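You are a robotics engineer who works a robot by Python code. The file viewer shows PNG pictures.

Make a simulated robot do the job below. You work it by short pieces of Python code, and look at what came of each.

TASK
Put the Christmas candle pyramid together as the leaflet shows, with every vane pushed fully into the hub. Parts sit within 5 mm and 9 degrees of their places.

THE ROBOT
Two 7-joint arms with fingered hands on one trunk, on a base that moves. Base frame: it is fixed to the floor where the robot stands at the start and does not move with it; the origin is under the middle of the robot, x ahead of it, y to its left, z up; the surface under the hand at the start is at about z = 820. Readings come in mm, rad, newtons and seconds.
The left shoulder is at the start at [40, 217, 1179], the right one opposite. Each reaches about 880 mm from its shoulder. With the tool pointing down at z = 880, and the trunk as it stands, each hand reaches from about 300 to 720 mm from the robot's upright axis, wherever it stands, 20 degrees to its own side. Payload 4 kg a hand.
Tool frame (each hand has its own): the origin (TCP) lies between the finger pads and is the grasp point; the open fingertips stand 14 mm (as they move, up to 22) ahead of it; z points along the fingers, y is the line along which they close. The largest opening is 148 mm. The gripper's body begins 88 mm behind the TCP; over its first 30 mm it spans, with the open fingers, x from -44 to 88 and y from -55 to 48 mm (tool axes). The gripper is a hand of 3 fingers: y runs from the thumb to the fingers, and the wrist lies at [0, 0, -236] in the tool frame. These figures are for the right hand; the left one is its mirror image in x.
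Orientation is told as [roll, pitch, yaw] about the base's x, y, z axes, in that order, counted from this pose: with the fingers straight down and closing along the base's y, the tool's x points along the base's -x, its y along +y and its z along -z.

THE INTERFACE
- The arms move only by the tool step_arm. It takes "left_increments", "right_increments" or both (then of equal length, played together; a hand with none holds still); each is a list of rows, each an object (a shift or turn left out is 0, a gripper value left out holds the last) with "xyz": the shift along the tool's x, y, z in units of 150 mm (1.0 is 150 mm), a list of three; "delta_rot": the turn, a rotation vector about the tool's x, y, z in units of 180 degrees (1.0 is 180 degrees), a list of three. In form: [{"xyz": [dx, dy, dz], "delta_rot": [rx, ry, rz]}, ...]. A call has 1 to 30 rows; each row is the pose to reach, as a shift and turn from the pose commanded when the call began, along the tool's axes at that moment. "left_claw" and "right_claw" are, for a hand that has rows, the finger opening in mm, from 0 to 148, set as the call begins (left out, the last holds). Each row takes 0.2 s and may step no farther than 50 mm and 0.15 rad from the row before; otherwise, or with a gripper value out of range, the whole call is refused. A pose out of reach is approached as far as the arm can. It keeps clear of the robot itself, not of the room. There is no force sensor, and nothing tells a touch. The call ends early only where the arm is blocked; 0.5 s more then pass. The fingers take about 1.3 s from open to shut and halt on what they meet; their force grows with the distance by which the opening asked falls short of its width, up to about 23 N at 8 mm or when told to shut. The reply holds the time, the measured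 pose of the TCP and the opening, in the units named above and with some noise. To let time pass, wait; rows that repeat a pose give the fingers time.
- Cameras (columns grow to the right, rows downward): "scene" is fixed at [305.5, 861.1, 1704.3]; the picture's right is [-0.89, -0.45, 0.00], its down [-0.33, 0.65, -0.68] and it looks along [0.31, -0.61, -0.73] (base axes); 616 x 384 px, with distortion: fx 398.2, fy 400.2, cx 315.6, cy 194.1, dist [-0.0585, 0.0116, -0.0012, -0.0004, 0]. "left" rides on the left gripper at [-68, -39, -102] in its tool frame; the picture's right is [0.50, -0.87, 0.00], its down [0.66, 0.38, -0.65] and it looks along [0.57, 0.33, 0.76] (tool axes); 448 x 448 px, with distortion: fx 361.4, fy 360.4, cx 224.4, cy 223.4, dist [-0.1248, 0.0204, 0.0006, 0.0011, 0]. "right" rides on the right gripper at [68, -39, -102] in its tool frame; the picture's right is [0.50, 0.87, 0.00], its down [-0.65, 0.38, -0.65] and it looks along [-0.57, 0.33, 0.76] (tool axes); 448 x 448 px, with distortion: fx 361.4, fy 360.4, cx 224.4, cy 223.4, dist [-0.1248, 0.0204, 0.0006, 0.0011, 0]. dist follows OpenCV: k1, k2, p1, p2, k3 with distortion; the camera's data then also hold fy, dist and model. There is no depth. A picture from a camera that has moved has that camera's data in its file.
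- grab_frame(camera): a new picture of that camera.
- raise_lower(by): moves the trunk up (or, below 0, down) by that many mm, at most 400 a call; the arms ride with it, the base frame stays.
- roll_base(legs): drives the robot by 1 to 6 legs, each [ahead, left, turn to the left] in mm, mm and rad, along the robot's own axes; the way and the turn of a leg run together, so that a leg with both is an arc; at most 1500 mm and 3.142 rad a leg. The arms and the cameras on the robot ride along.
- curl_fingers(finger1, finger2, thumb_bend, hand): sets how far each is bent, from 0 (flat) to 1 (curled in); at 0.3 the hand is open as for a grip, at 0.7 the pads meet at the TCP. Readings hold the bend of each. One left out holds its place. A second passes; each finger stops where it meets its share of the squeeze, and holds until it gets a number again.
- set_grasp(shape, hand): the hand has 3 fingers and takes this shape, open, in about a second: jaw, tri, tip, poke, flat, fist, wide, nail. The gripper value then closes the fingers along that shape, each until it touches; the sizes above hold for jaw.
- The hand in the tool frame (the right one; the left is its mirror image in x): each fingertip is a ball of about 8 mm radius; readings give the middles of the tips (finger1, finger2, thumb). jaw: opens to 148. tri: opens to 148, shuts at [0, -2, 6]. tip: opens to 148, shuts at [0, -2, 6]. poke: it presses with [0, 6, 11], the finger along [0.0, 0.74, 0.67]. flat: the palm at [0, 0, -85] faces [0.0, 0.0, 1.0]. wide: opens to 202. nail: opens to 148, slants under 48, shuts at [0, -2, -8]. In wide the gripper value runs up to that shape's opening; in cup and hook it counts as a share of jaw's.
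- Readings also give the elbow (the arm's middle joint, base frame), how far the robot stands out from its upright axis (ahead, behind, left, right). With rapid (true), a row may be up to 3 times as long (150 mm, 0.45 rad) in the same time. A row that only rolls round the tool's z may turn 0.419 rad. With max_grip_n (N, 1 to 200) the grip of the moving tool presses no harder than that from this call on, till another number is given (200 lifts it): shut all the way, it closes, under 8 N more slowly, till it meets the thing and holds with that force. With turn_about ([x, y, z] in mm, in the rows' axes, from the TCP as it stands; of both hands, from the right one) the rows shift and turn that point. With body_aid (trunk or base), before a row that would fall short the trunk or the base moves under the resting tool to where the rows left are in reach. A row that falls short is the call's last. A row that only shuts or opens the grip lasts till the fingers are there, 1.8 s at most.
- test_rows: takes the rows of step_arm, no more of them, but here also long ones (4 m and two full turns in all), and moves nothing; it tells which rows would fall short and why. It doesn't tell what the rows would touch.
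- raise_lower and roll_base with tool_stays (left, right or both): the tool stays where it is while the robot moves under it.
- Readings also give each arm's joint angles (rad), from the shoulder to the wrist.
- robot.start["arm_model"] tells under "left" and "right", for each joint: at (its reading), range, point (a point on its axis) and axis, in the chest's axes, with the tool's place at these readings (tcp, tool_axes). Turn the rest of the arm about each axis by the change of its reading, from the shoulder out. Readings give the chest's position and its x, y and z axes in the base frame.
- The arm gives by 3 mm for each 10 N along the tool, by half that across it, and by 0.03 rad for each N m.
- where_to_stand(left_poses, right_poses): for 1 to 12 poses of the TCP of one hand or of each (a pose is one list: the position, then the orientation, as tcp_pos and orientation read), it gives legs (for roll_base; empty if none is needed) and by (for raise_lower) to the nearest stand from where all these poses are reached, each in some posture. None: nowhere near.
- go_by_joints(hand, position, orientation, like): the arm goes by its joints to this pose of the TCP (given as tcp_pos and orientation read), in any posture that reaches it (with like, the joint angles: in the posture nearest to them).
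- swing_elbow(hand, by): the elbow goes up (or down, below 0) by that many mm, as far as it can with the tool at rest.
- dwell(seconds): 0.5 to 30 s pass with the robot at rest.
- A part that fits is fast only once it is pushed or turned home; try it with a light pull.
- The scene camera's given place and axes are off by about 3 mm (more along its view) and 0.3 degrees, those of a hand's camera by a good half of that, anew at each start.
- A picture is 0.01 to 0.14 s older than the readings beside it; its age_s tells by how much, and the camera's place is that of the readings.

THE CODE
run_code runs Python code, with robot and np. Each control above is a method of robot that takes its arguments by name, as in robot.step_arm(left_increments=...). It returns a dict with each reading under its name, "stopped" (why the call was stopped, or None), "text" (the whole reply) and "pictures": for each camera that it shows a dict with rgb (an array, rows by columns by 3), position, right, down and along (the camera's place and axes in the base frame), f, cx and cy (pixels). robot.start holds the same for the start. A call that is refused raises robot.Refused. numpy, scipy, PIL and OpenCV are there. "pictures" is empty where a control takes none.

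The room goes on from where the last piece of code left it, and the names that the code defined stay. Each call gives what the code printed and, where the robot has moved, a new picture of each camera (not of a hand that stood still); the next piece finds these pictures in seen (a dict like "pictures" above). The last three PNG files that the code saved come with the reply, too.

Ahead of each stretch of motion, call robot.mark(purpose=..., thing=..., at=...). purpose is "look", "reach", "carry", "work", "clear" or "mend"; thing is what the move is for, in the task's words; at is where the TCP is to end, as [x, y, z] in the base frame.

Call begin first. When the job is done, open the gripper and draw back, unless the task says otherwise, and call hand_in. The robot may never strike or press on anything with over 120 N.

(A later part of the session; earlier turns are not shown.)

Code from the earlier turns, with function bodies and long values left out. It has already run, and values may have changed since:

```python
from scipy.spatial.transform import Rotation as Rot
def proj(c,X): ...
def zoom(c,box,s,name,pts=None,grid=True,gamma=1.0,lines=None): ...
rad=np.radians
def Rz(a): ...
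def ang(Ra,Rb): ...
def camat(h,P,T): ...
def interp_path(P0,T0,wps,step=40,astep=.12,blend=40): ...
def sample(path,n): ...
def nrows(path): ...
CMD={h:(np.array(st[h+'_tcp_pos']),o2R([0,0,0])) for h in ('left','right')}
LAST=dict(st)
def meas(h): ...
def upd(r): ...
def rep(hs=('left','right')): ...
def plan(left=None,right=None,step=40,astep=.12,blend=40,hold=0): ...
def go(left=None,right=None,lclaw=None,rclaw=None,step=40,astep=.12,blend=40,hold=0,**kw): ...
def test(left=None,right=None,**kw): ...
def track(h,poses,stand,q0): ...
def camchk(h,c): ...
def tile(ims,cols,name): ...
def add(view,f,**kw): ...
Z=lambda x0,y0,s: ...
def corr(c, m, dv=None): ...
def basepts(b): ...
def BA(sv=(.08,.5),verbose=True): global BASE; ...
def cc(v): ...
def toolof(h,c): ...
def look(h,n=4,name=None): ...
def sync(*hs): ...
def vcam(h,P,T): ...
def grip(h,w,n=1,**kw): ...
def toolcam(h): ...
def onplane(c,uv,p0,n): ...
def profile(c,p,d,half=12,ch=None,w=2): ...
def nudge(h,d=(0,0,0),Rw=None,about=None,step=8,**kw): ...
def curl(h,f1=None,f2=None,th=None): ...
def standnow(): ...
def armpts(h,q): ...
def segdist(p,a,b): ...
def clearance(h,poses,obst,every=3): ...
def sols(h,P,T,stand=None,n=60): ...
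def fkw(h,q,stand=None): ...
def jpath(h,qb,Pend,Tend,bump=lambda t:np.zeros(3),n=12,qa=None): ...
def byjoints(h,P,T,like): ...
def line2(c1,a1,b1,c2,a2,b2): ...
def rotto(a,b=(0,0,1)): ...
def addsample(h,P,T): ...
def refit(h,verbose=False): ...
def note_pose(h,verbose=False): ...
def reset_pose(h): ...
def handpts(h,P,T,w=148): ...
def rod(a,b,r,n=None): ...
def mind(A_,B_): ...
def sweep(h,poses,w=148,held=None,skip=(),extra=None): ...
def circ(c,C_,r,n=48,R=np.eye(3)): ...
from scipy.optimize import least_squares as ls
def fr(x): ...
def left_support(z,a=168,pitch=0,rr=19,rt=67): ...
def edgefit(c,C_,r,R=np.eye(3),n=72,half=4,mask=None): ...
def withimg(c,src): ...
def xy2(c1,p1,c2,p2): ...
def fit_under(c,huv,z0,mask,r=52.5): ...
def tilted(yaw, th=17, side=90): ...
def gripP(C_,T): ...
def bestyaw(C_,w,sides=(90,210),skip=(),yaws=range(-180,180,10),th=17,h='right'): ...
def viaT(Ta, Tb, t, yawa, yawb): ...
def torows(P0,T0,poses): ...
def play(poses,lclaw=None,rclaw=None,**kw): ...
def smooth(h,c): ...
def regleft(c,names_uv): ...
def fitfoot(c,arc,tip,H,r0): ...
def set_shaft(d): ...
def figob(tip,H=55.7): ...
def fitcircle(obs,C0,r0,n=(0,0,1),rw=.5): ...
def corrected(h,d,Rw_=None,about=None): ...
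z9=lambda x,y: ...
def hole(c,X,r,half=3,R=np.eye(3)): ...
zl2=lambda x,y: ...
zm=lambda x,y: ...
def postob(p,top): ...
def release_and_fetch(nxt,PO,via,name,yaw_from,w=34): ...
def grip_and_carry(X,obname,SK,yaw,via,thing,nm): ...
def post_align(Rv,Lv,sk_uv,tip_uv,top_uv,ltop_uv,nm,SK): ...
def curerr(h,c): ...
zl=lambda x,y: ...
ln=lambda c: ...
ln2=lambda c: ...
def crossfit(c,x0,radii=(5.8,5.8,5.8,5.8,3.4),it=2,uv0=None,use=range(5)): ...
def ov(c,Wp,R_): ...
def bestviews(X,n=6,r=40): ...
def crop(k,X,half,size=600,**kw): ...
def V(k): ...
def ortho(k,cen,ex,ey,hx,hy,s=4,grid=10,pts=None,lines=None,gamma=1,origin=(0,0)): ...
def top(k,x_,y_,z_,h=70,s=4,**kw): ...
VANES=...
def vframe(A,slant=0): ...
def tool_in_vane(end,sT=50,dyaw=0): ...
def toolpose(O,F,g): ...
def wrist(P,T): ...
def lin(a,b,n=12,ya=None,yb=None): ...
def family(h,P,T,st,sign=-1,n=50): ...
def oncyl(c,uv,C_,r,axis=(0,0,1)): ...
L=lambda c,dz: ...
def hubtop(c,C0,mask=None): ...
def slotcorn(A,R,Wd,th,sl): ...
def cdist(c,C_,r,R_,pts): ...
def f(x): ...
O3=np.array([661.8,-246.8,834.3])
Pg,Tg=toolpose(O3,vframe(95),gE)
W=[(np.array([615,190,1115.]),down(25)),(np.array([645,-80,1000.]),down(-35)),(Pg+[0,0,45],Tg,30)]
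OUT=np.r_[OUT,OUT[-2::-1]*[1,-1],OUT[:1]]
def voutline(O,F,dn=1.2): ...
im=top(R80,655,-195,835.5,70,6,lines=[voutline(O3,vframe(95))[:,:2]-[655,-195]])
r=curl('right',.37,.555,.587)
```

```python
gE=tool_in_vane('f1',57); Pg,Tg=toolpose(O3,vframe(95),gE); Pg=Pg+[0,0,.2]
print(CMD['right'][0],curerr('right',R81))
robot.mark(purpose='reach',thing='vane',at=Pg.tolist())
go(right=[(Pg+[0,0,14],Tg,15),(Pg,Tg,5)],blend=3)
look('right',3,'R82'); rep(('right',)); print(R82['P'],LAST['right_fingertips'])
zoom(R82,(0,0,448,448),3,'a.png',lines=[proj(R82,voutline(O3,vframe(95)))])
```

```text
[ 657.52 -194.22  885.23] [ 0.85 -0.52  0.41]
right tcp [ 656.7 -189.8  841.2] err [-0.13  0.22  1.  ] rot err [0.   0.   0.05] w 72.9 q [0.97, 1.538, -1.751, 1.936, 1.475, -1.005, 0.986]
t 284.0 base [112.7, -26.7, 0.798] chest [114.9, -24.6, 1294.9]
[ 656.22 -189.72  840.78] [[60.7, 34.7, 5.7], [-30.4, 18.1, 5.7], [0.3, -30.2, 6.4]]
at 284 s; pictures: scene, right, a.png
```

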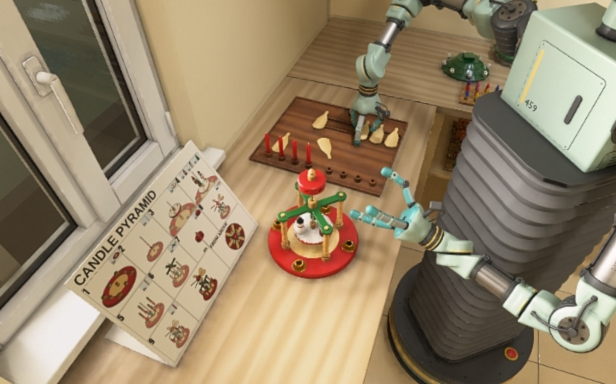

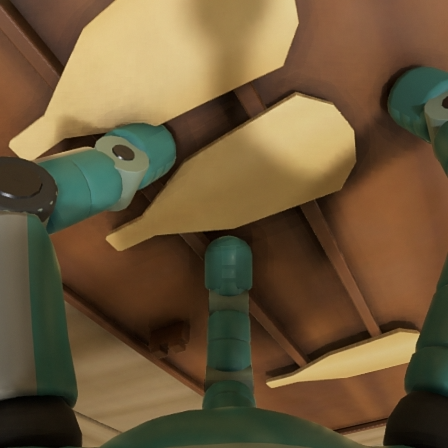

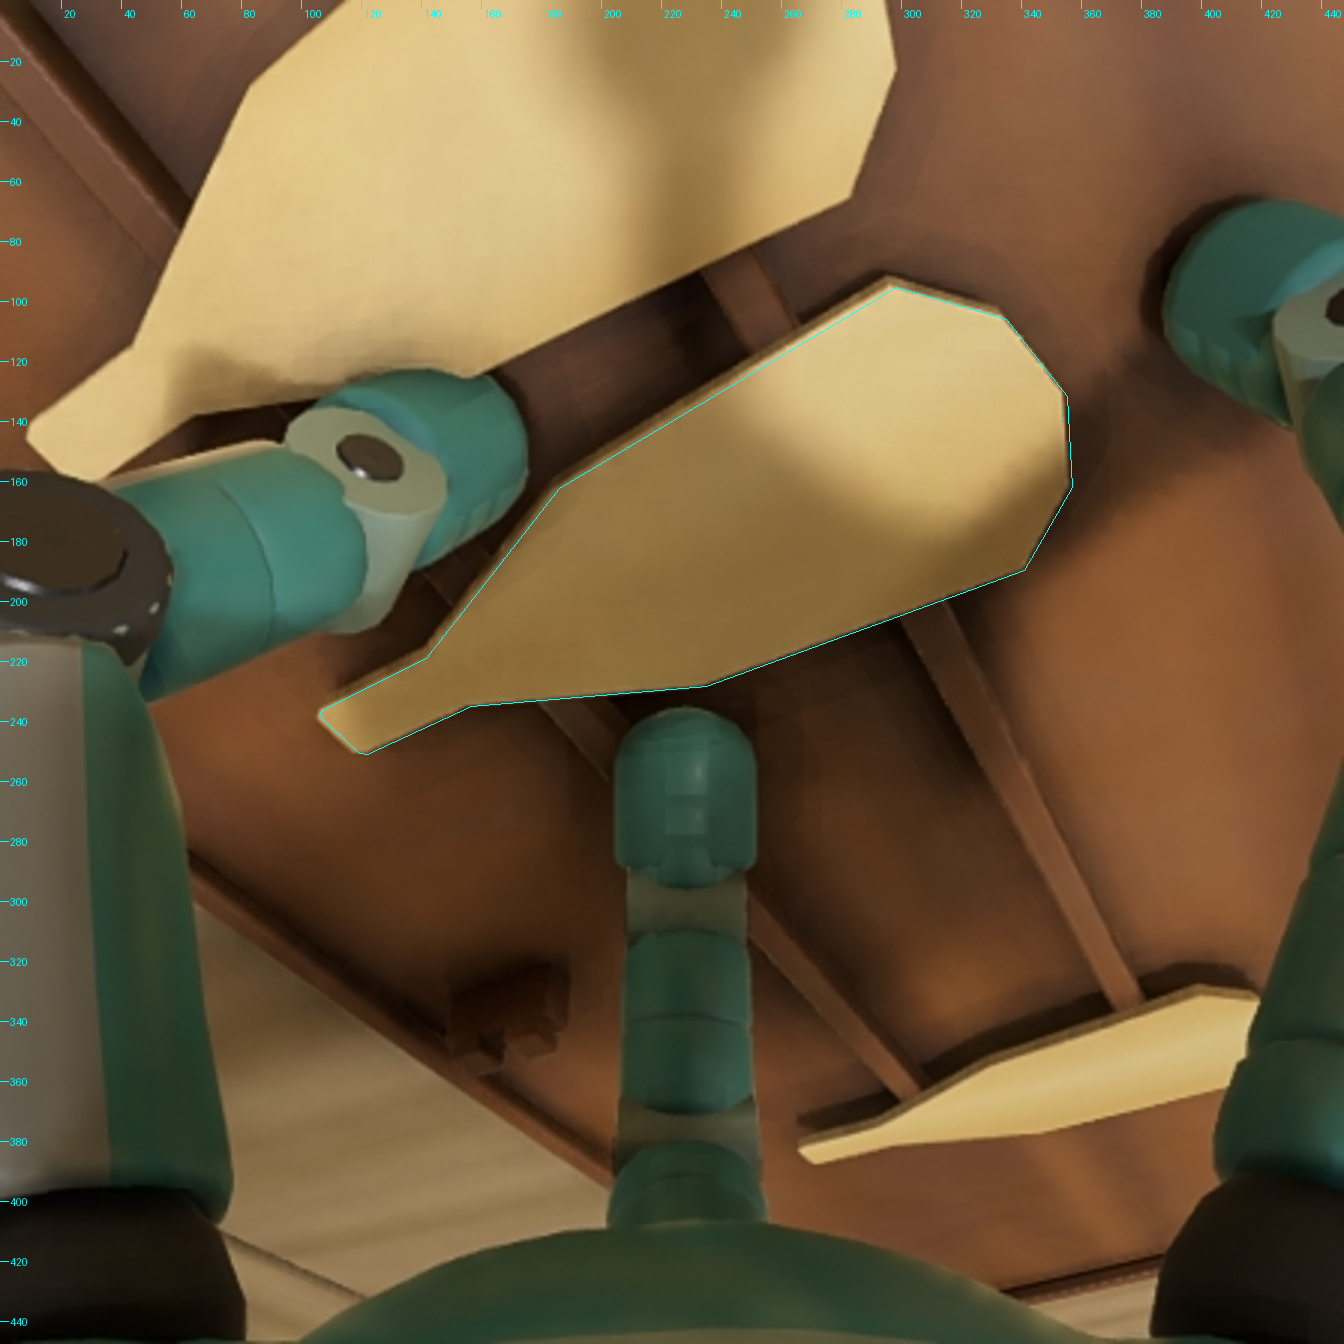

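```python
r=curl('right',.485,.612,.612)
look('right',3,'R83')
zoom(R83,(0,0,448,448),3,'a.png',lines=[proj(R83,voutline(O3,vframe(95)))])
```

```text
right width 50.0 [[42.0, 23.6, 7.1], [-29.2, 16.4, 6.7], [-0.8, -24.8, 5.9]] [0.48, 0.56, 0.6] t 285.4
at 285 s; pictures: scene, right, a.png
```

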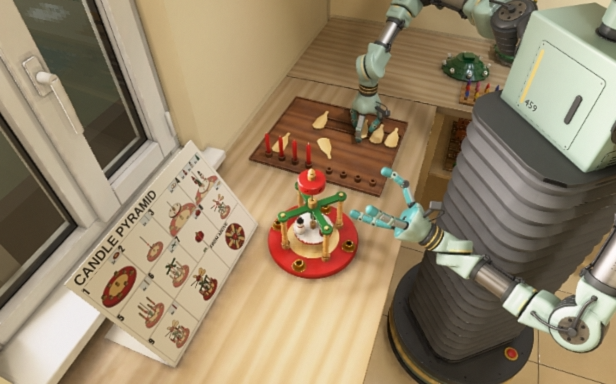

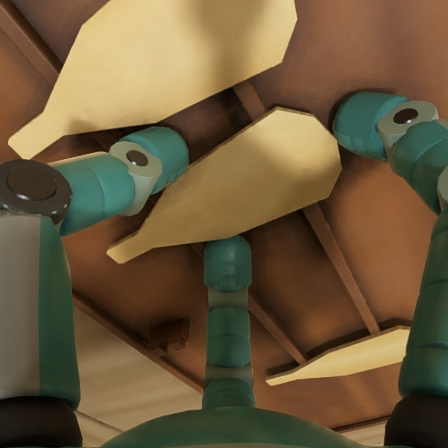

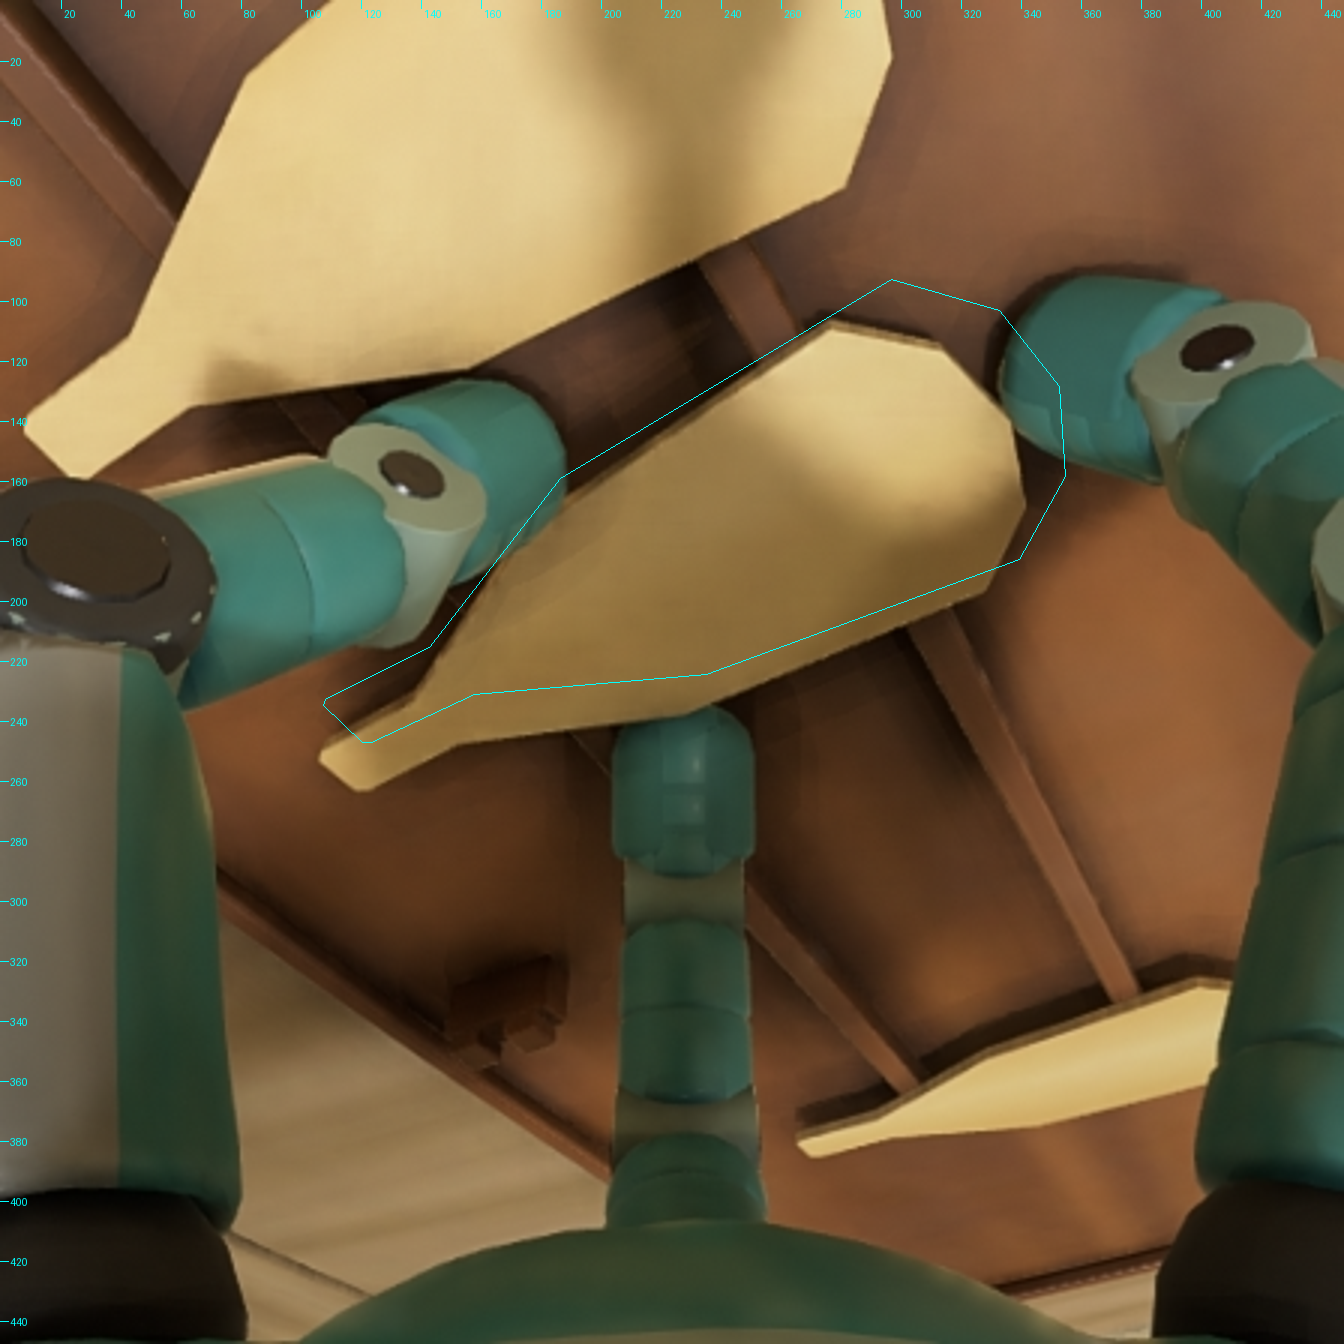

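```python
r=curl('right',f2=.612)
look('right',3,'R84')
zoom(R84,(0,0,448,448),3,'a.png',lines=[proj(R84,voutline(O3,vframe(95)))]); print(meas('right')[0],R84['P'])
```

```text
right width 49.6 [[42.0, 23.6, 7.1], [-29.2, 16.4, 6.7], [-0.8, -24.8, 5.9]] [0.48, 0.56, 0.6] t 286.3
[ 656.8 -189.8  841.7] [ 657.97 -189.18  841.5 ]
at 286 s; pictures: scene, a.png
```

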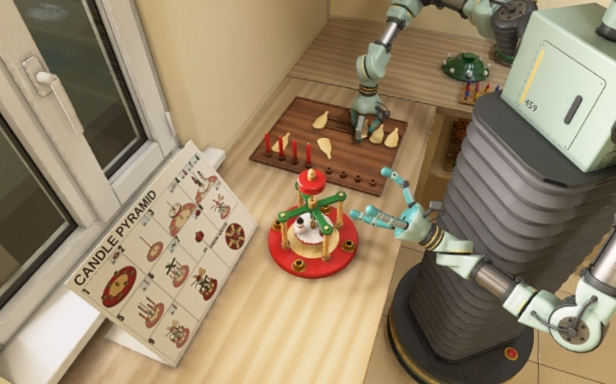

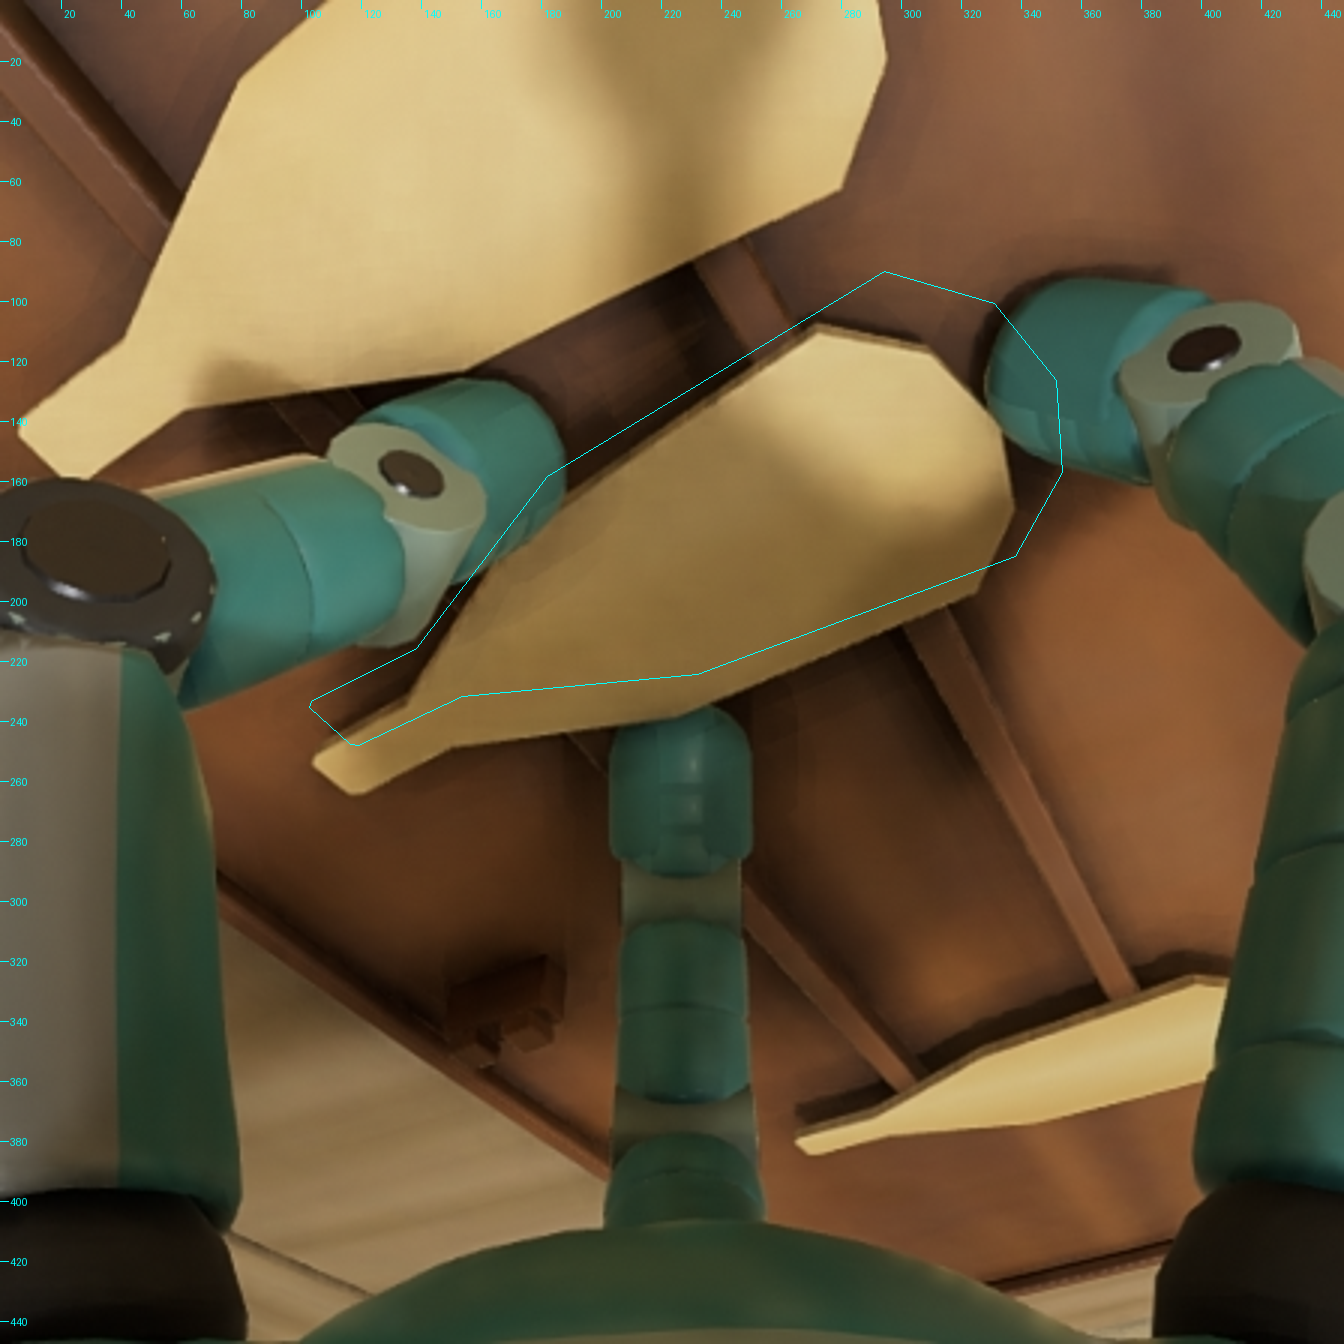

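```python
P,T=CMD['right']
robot.mark(purpose='carry',thing='vane',at=(P+[0,0,2.5]).tolist())
go(right=[(P+[0,0,2.5],T,1)],hold=2)
look('right',3,'R85'); print(meas('right')[0],R85['P'],LAST['right_fingertips'],LAST['right_bend'])
zoom(R85,(0,0,448,448),3,'a.png',lines=[proj(R85,voutline(O3,vframe(95)))])
```

```text
[ 655.2 -189.3  843.2] [ 654.86 -189.97  842.  ] [[43.1, 24.3, 6.0], [-29.2, 15.5, 6.6], [0.6, -23.7, 6.2]] [0.48, 0.56, 0.61]
at 288 s; pictures: scene, a.png
```

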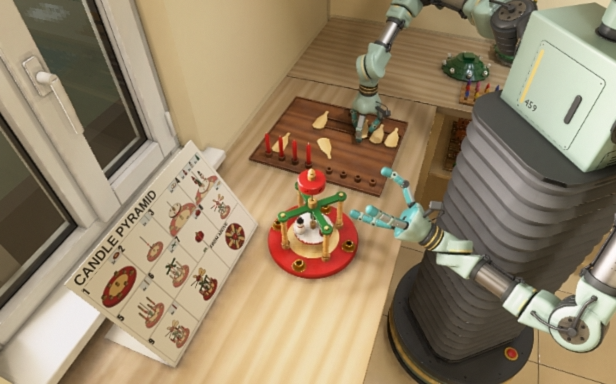

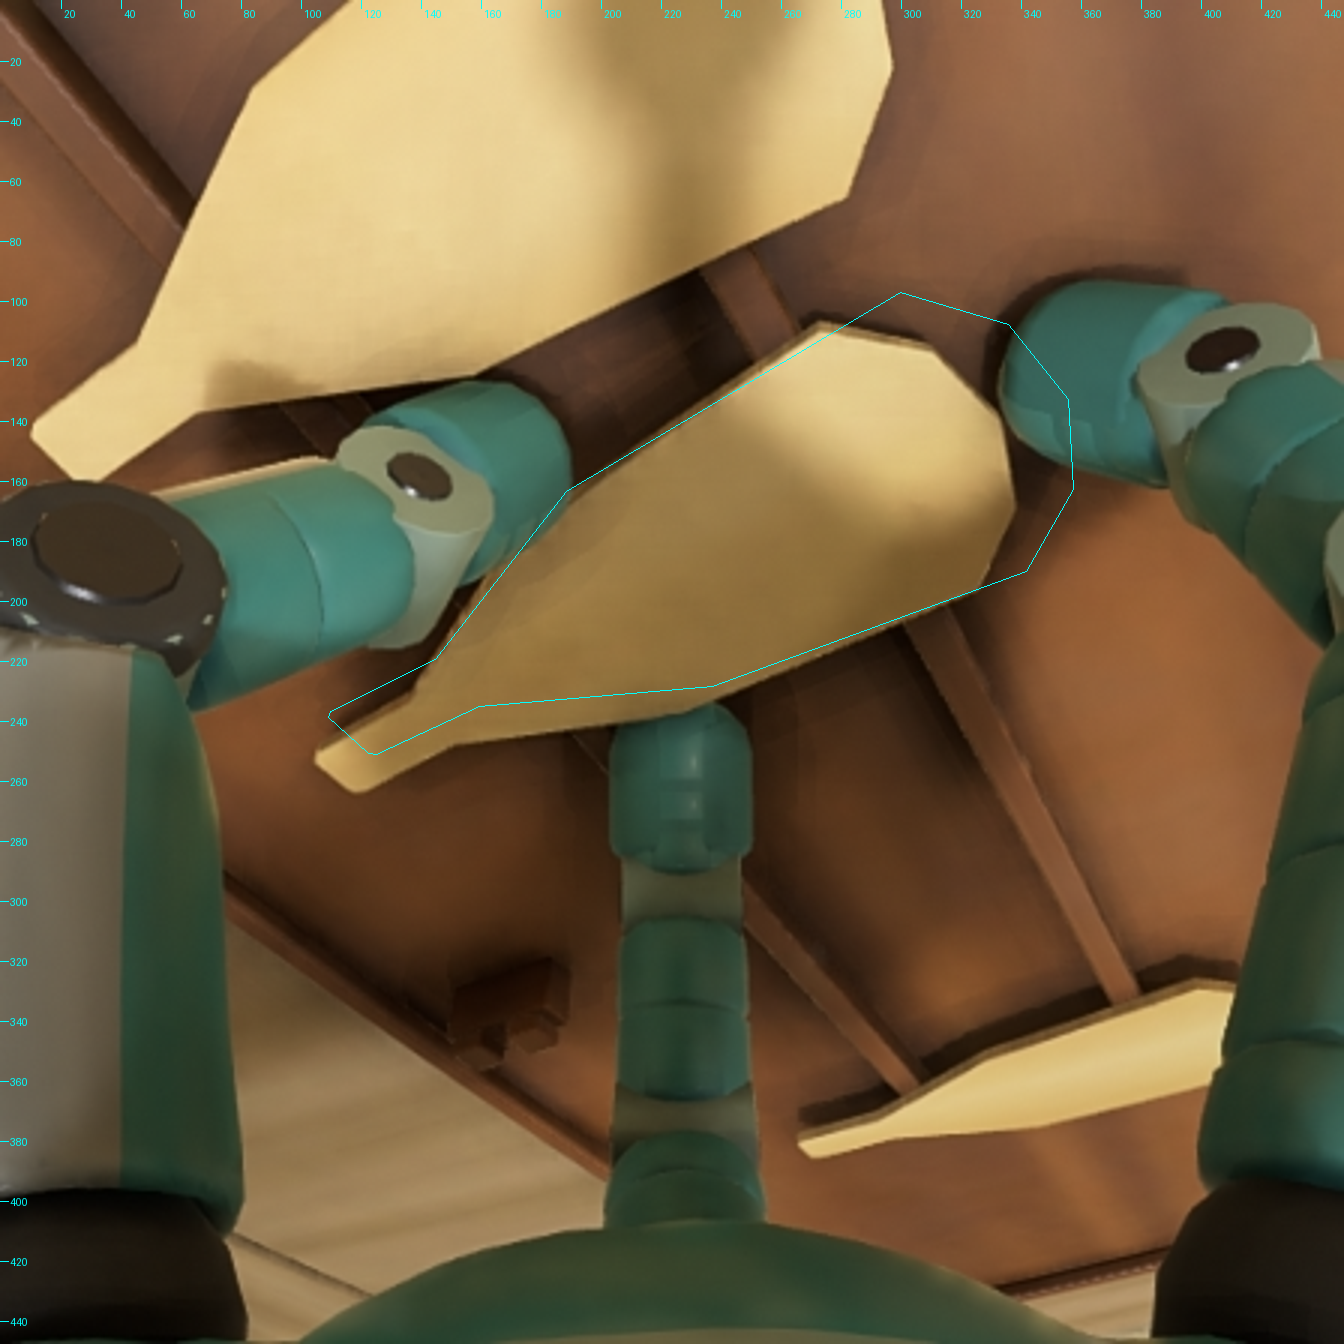

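```python
r=curl('right',f1=.505,f2=.612)
look('right',3,'R86')
zoom(R86,(0,0,448,448),3,'a.png',lines=[proj(R86,voutline(O3,vframe(95)))]); print(meas('right')[0],R86['P'])
```

```text
right width 45.8 [[37.6, 21.9, 6.3], [-25.8, 16.2, 7.1], [-0.3, -25.8, 5.6]] [0.51, 0.58, 0.6] t 288.8
[ 655.2 -189.1  843.1] [ 654.95 -189.72  841.97]
at 289 s; pictures: scene, right, a.png
```

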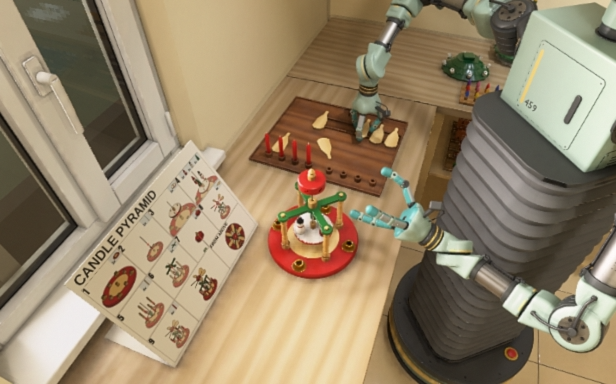

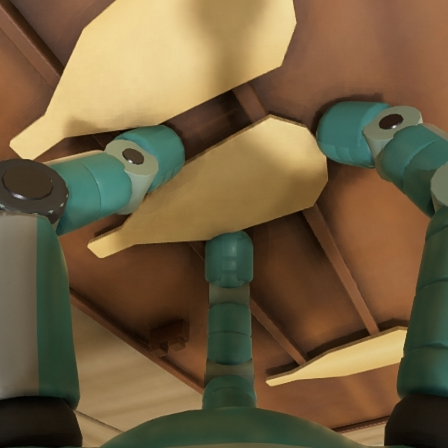

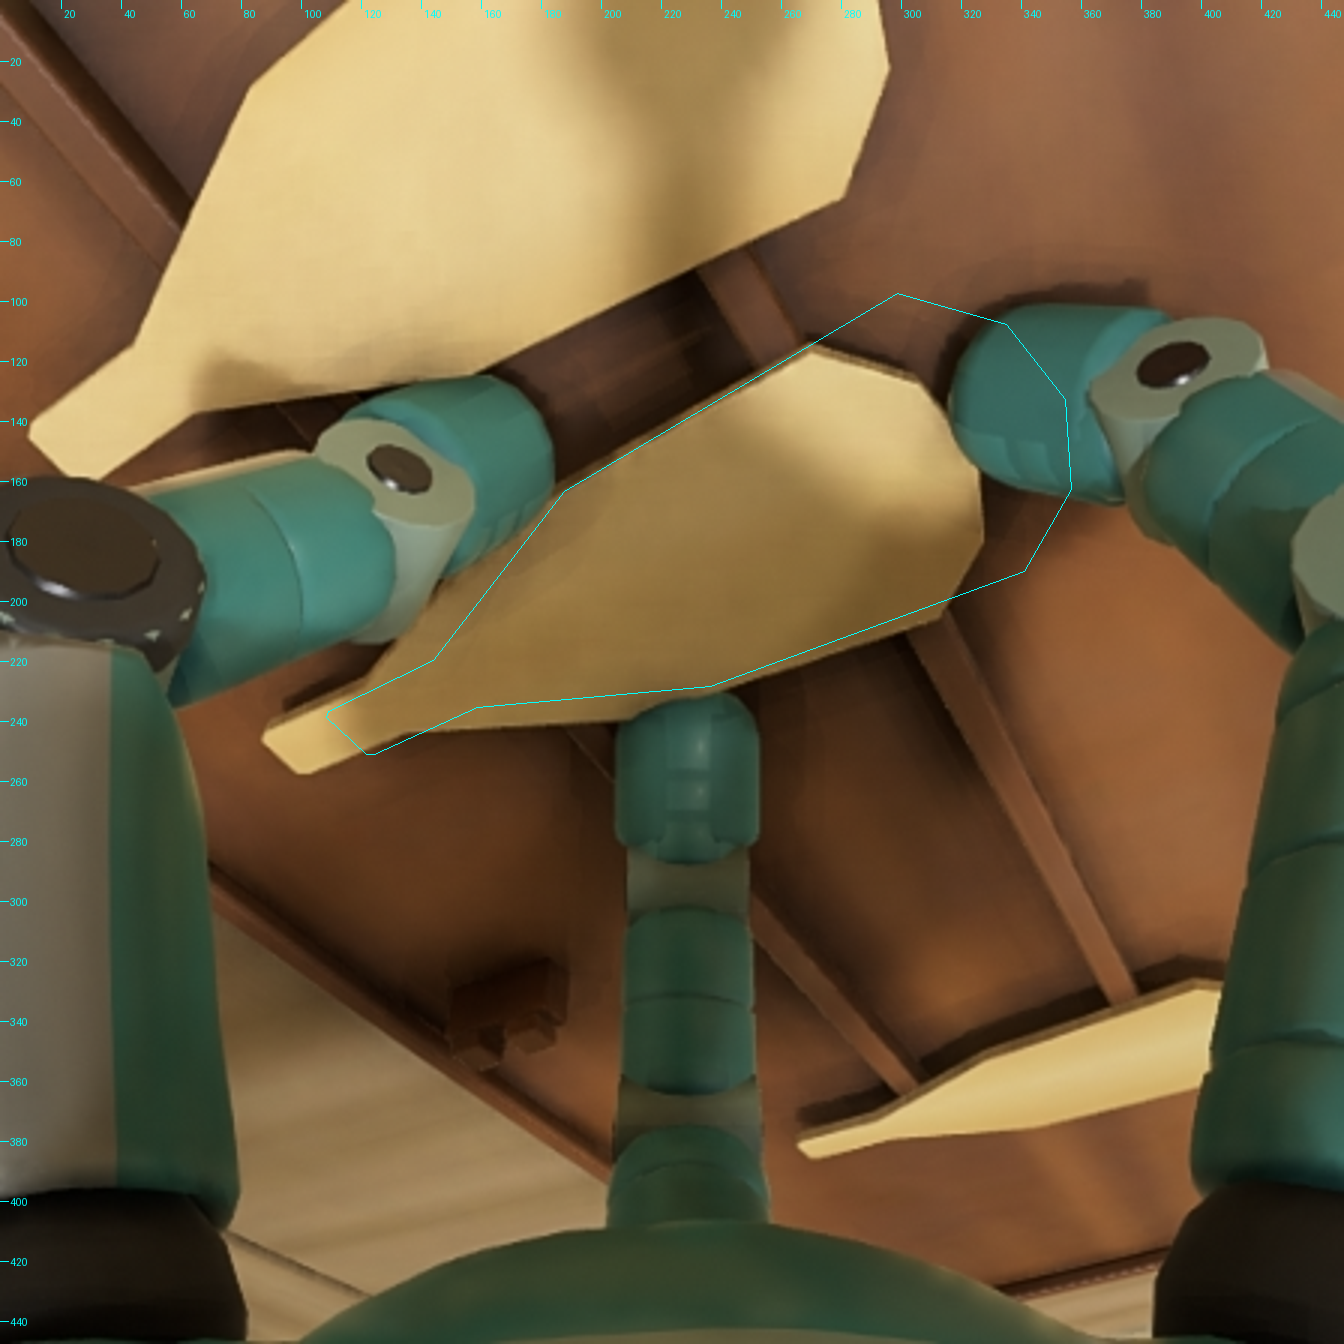

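```python
P,T=CMD['right']
robot.mark(purpose='carry',thing='vane',at=(P+[0,0,28]).tolist())
go(right=[(P+[0,0,8],T,4),(P+[0,0,28],T,10)],blend=2)
look('right',4,'R87'); print(meas('right')[0],R87['P'],LAST['right_fingertips'],LAST['right_bend'])
tile([zoom(R86,(60,80,360,300),3,None),zoom(R87,(60,80,360,300),3,None)],2,'a.png')
```

```text
[ 656.3 -190.5  871.5] [ 656.52 -190.04  871.85] [[37.6, 21.9, 6.3], [-25.8, 16.2, 7.1], [0.3, -25.8, 4.1]] [0.51, 0.58, 0.6]
at 291 s; pictures: scene, right, a.png
```

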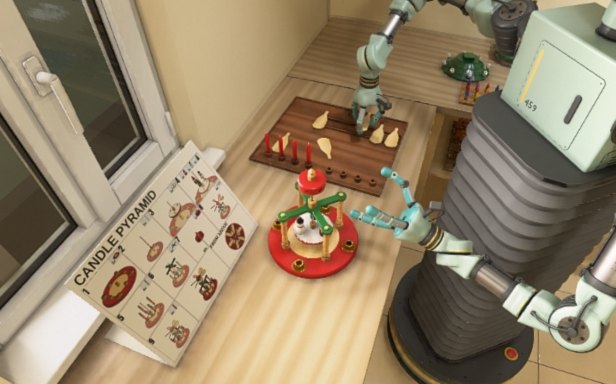

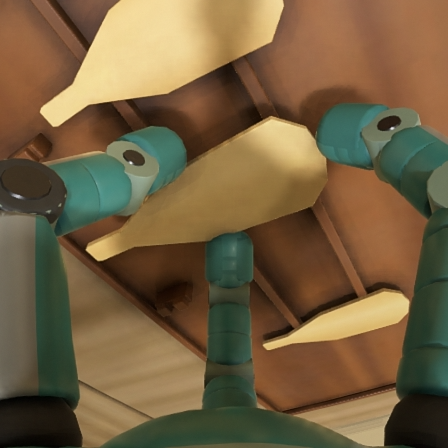

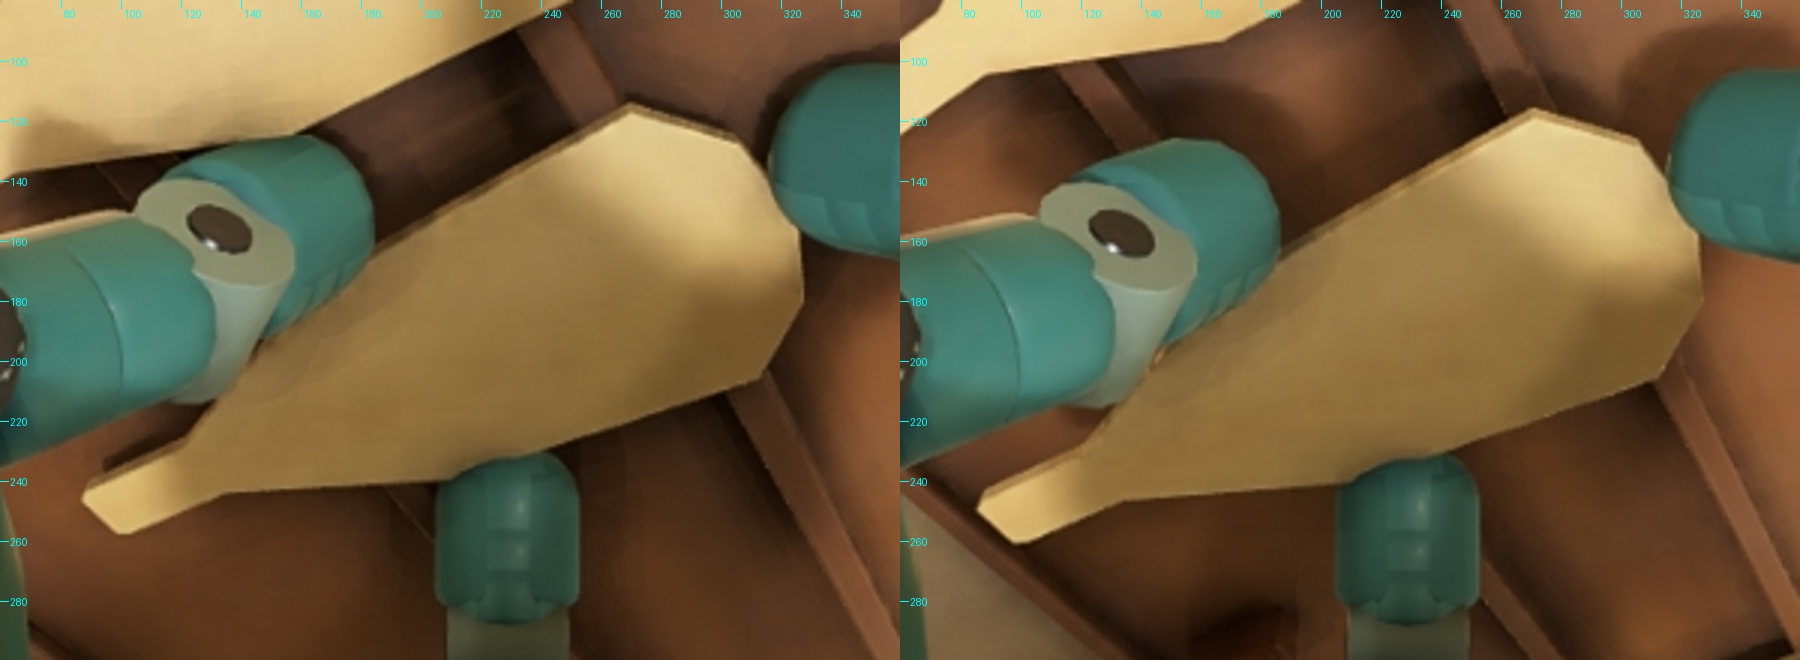

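```python
from scipy.ndimage import map_coordinates, gaussian_filter1d
def findedge(c,uv,nn,half=3,w=1,lin=False):
    """offset of the strongest colour edge along nn; returns offsets, strengths, inner and outer colours"""
    img=c['rgb'].astype(float); tt=np.arange(-half-2,half+2.01,.25); tg=np.c_[-nn[:,1],nn[:,0]]; o=0
    ks=np.arange(-w,w+.1,1.)
    for k in ks:
        p=uv[:,None,:]+tt[None,:,None]*nn[:,None,:]+k*tg[:,None,:]
        o=o+np.stack([map_coordinates(img[...,ch],[p[...,1],p[...,0]],order=1,mode='nearest') for ch in range(3)],-1)/len(ks)
    g=np.linalg.norm(gaussian_filter1d(o,2.2,axis=1,order=1,mode='nearest'),axis=2)*4
    gi=g[:,8:-8]*np.exp(-.5*(tt[8:-8]/(1.3*half))**2); k=np.argmax(gi,1)+8; ar=np.arange(len(uv))
    for _ in range(3): k=np.clip(k+(g[ar,np.minimum(k+1,len(tt)-1)]>g[ar,k])*1-(g[ar,k-1]>g[ar,k])*1,7,len(tt)-8)
    a,b,cc_=g[ar,k-1],g[ar,k],g[ar,k+1]; dk=np.clip(.5*(a-cc_)/np.minimum(a-2*b+cc_,-1e-6),-.5,.5)
    st=np.where((k>7)&(k<len(tt)-8),b,0)
    return tt[k]+dk*.25,st,o[ar,k-7],o[ar,k+7]
teal=lambda col:(col[:,1]>col[:,0]*1.02)&(col[:,2]>col[:,0]*.85)
woody=lambda col:(col[:,0]>col[:,1])&(col[:,1]>col[:,0]*.62)&(col[:,2]<col[:,1]*.93)
reddish=lambda col:(col[:,1]<col[:,0]*.6)
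VS=np.array([20,5,50,18,94,21,103,12,106,2.4,.7])   # shape: s1,w1,s2,w2,s3,w3,s4,w4,L,thickness,tip chamfer
def vpoly(vs):
    H=np.array([(0,vs[1]-vs[10]),(1.5,vs[1]),(vs[0],vs[1]),(vs[2],vs[3]),(vs[4],vs[5]),(vs[6],vs[7]),(vs[8],0)]); return np.r_[H,H[-2::-1]*[1,-1]]
def vsamples(c,O,F,vs,step=2.):
    Pn=vpoly(vs); cam=F.T@(c['position']-O); S=[]
    for i in range(len(Pn)):
        a,b=Pn[i],Pn[(i+1)%len(Pn)]; Ln=np.linalg.norm(b-a)
        if Ln<4: continue
        t_=(b-a)/Ln; no=np.array([-t_[1],t_[0]]); facing=no@(cam[:2]-a)>0; up=np.sign(cam[2])
        for t in np.arange(1.5,Ln-1.4,step if a[0]>21 or b[0]>21 else step/2): S.append((i,t/Ln,-up if facing else up))
    return np.array(S)
def vpts(S,O,F,vs,dt=0):
    Pn=vpoly(vs); i=S[:,0].astype(int); t=S[:,1:2]+dt; p=Pn[i]*(1-t)+Pn[(i+1)%len(Pn)]*t
    return O+np.c_[p,S[:,2]*vs[9]/2]@F.T
def vobs(c,O,F,vs,half=3,smin=-1,smax=200,noteal=True,minst=5):
    S=vsamples(c,O,F,vs); X=vpts(S,O,F,vs); s_=(X-O)@F[:,0]; uv=proj(c,X); tg=proj(c,vpts(S,O,F,vs,.01))-uv; tg/=np.linalg.norm(tg,axis=1)[:,None]
    nn=np.c_[tg[:,1],-tg[:,0]]; cen=proj(c,O+np.clip(s_,4,90)[:,None]*F[:,0]); nn*=np.sign(((uv-cen)*nn).sum(1))[:,None]
    d,st,ci,co=findedge(c,uv,nn,half)
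    ok=(st>minst)&woody(ci)&(s_>=smin)&(s_<=smax)&(uv.min(1)>4)&(uv.max(1)<443)
    if noteal: ok&=~teal(co)
    return S[ok],(uv+d[:,None]*nn)[ok],nn[ok]
def pose_add(O,F,x,piv=50): 
    Fn=F@Rot.from_rotvec(rad(np.array(x[3:6]))).as_matrix(); return O+F@(np.array(x[:3])+[piv,0,0])-Fn[:,0]*piv,Fn
def vfit(c,O,F,flat=False,halves=(6,3,2),verbose=True,**kw):
    for hf in halves:
        S,p,nn=vobs(c,O,F,VS,hf,**kw)
        ex=(lambda x:np.r_[x[0],x[1],0,0,0,x[2]]) if flat else (lambda x:x)
        f=lambda x:((proj(c,vpts(S,*pose_add(O,F,ex(x)),VS))-p)*nn).sum(1)
        s=ls(f,np.zeros(3 if flat else 6),loss='soft_l1',f_scale=.3); O,F=pose_add(O,F,ex(s.x))
    if verbose: print('n',len(p),'rms',np.sqrt(np.mean(s.fun**2)).round(2),'sd',(np.sqrt(np.diag(np.linalg.inv(s.jac.T@s.jac)))*.3).round(2))
    return O,F
def vlines(c,O,F): 
    Pn=vpoly(VS); Pn=np.r_[Pn,Pn[:1]]; return [proj(c,O+np.c_[Pn,np.full(len(Pn),k*VS[9]/2)]@F.T) for k in(1,-1)]
# calibrate the shape on flat vanes
sets=[(R82,O3,vframe(95)),(R81,O3,vframe(95)),(R81,np.array(VANES[2][0]),vframe(95)),(R87,np.array(VANES[2][0]),vframe(95)),(V('R2'),np.array(VANES[2][0]),vframe(95)),(V('R21'),np.array(VANES[6][0]),vframe(95))]
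sets=[(c,*vfit(c,O,F,True)) for c,O,F in sets]
for it in range(3):
    ob=[vobs(c,O,F,VS,2) for c,O,F in sets]
    def f(x):
        r=[((proj(c,vpts(S,*pose_add(O,F,[x[10+4*k],x[11+4*k],x[13+4*k],0,0,x[12+4*k]]),np.r_[x[:10],.7]))-p)*nn).sum(1) for k,((c,O,F),(S,p,nn)) in enumerate(zip(sets,ob))]
        return np.r_[np.concatenate(r),x[13::4]/.7]
    s=ls(f,np.r_[VS[:10],np.zeros(4*len(sets))],loss='soft_l1',f_scale=.3); VS[:10]=s.x[:10]; x=s.x
    sets=[(c,*pose_add(O,F,[x[10+4*k],x[11+4*k],x[13+4*k],0,0,x[12+4*k]])) for k,(c,O,F) in enumerate(sets)]
print(VS,np.sqrt(np.mean(s.fun**2)),[O.round(1) for c,O,F in sets])
c,O,F=sets[0]; zoom(c,(90,80,370,270),6,'a.png',lines=vlines(c,O,F))
```

```text
n 119 rms 0.48 sd [0.03 0.02 0.04]
n 93 rms 0.37 sd [0.05 0.03 0.07]
n 91 rms 0.25 sd [0.05 0.02 0.03]
n 91 rms 0.23 sd [0.05 0.02 0.03]
n 114 rms 0.85 sd [0.16 0.06 0.18]
n 130 rms 0.32 sd [0.11 0.03 0.05]
[ 20.16   4.99  50.49  18.16  94.75  21.13 103.65  12.08 106.71   1.17   0.7 ] 0.3825323256572916 [array([ 661.4, -247.8,  835.1]), array([ 662. , -247.6,  834.7]), array([ 609.7, -252.4,  834.9]), array([ 609.8, -252.9,  836.1]), array([ 605.1, -251.7,  829.2]), array([884.4, -66.7, 825.9])]
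at 291 s; pictures: a.png
```

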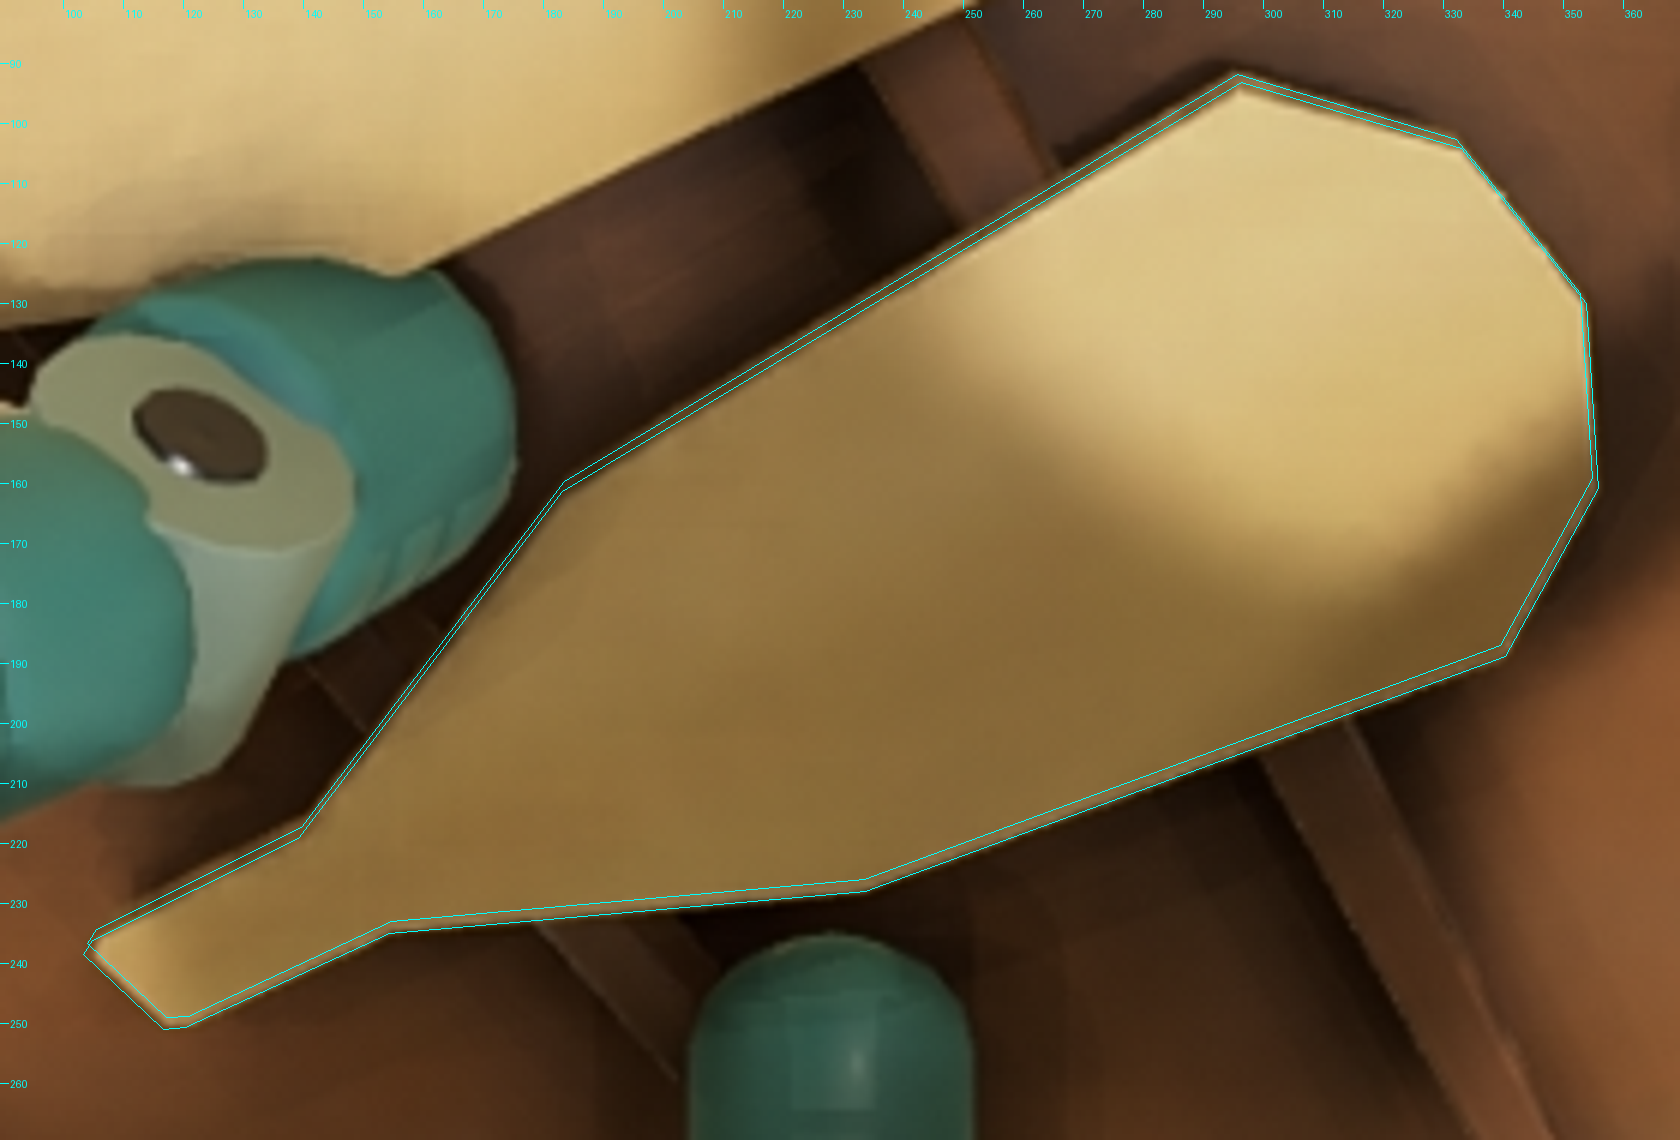

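```python
from scipy.special import ndtr
def fitstep(c,uv,nn,sep,half=1.5,sig=.55,w=1,mar=2.):
    """edge with a band of width sep (px, outward from uv); returns offset, residual, contrast, inner and outer colour"""
    img=c['rgb'].astype(float); n=len(uv); sep=np.broadcast_to(sep,(n,)); u=np.linspace(0,1,33)
    tt=-half-mar+u[None]*(2*(half+mar)+sep[:,None]); tg=np.c_[-nn[:,1],nn[:,0]]; o=0; ks=np.arange(-w,w+.1,1.)
    for k in ks:
        p=uv[:,None,:]+tt[...,None]*nn[:,None,:]+k*tg[:,None,:]
        o=o+np.stack([map_coordinates(img[...,ch],[p[...,1],p[...,0]],order=1,mode='nearest') for ch in range(3)],-1)/len(ks)
    ds=np.arange(-half,half+.01,.1); E=np.zeros((n,len(ds))); Cs=[]; two=(sep>.9)
    for j,d in enumerate(ds):
        a=ndtr((tt-d)/sig); b=ndtr((tt-d-sep[:,None])/sig); m=.5*(a+b); a=np.where(two[:,None],a,m); b=np.where(two[:,None],b,m)
        B=np.stack([1-a,a-b,b],-1); G=B.transpose(0,2,1)@B+1e-4*np.eye(3); Cf=np.linalg.solve(G,B.transpose(0,2,1)@o)
        E[:,j]=((B@Cf-o)**2).mean((1,2)); Cs.append(Cf)
    k=E.argmin(1); ar=np.arange(n); Cf=np.array(Cs)[k,ar]
    con=np.maximum(np.linalg.norm(Cf[:,0]-Cf[:,2],axis=1),two*np.linalg.norm(Cf[:,0]-Cf[:,1],axis=1))*((k>0)&(k<len(ds)-1))
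    return ds[k],np.sqrt(E[ar,k]),con,Cf[:,0],Cf[:,2]
def vobs2(c,O,F,vs,half=1.5,smin=-1,smax=200,noteal=True,ret=False,mincon=18):
    S=vsamples(c,O,F,vs); up=np.sign((c['position']-O)@F[:,2]); St=S.copy(); St[:,2]=up
    X=vpts(St,O,F,vs); s_=(X-O)@F[:,0]; uv=proj(c,X); tg=proj(c,vpts(St,O,F,vs,.01))-uv; tg/=np.linalg.norm(tg,axis=1)[:,None]
    nn=np.c_[tg[:,1],-tg[:,0]]; cen=proj(c,O+np.clip(s_,4,90)[:,None]*F[:,0]+up*vs[9]/2*F[:,2]); nn*=np.sign(((uv-cen)*nn).sum(1))[:,None]
    sep=np.maximum(((proj(c,vpts(S,O,F,vs))-uv)*nn).sum(1),0)
    d,e,con,ci,co=fitstep(c,uv,nn,sep,half)
    ok=(con>mincon)&(e<.1*con+1)&woody(ci)&(s_>=smin)&(s_<=smax)&(uv.min(1)>4)&(uv.max(1)<443)
    if noteal: ok&=~teal(co)
    if ret: return e,con,sep,ok
    return St[ok],(uv+d[:,None]*nn)[ok],nn[ok]
def vfit(c,O,F,flat=False,halves=(6,3,-2,-1.5),verbose=True,**kw):
    for hf in halves:
        S,p,nn=vobs(c,O,F,VS,hf,**kw) if hf>0 else vobs2(c,O,F,VS,-hf,**kw)
        ex=(lambda x:np.r_[x[0],x[1],0,0,0,x[2]]) if flat else (lambda x:x)
        f=lambda x:((proj(c,vpts(S,*pose_add(O,F,ex(x)),VS))-p)*nn).sum(1)
        s=ls(f,np.zeros(3 if flat else 6),loss='soft_l1',f_scale=.2); O,F=pose_add(O,F,ex(s.x))
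    if verbose: print('n',len(p),'rms',np.sqrt(np.mean(s.fun**2)).round(2),'sd',(np.sqrt(np.diag(np.linalg.inv(s.jac.T@s.jac)))*.3).round(2))
    return O,F
VS=np.array([20,5,50,18,94,21,103,12,106,2.4,.7])
base=[(R82,O3,vframe(95)),(R81,O3,vframe(95)),(R80,O3,vframe(95)),(R81,np.array(VANES[2][0]),vframe(95)),(R87,np.array(VANES[2][0]),vframe(95)),(R87,np.array(VANES[4][0]),vframe(95))]
for th in(1.8,2.1,2.4,2.7,3.0,3.3):
    VS[9]=th; tot=[]
    for c,O,F in (base[0],base[5]):
        O,F=vfit(c,O,F,True,verbose=False); e,con,sep,ok=vobs2(c,O,F,VS,ret=True); m=(sep>.9)&(con>15); tot.append((np.median(e[m]/con[m]).round(4),sep[m].mean().round(1)))
    print(th,tot)
```

```text
1.8 [(np.float64(0.0342), np.float64(1.9)), (np.float64(0.035), np.float64(2.2))]
2.1 [(np.float64(0.0222), np.float64(2.2)), (np.float64(0.02), np.float64(2.4))]
2.4 [(np.float64(0.0132), np.float64(2.5)), (np.float64(0.0103), np.float64(2.7))]
2.7 [(np.float64(0.014), np.float64(2.8)), (np.float64(0.0114), np.float64(3.1))]
3.0 [(np.float64(0.0228), np.float64(3.1)), (np.float64(0.0223), np.float64(3.4))]
3.3 [(np.float64(0.0325), np.float64(3.4)), (np.float64(0.0336), np.float64(3.8))]
at 291 s; pictures: none, as the robot has not moved
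```

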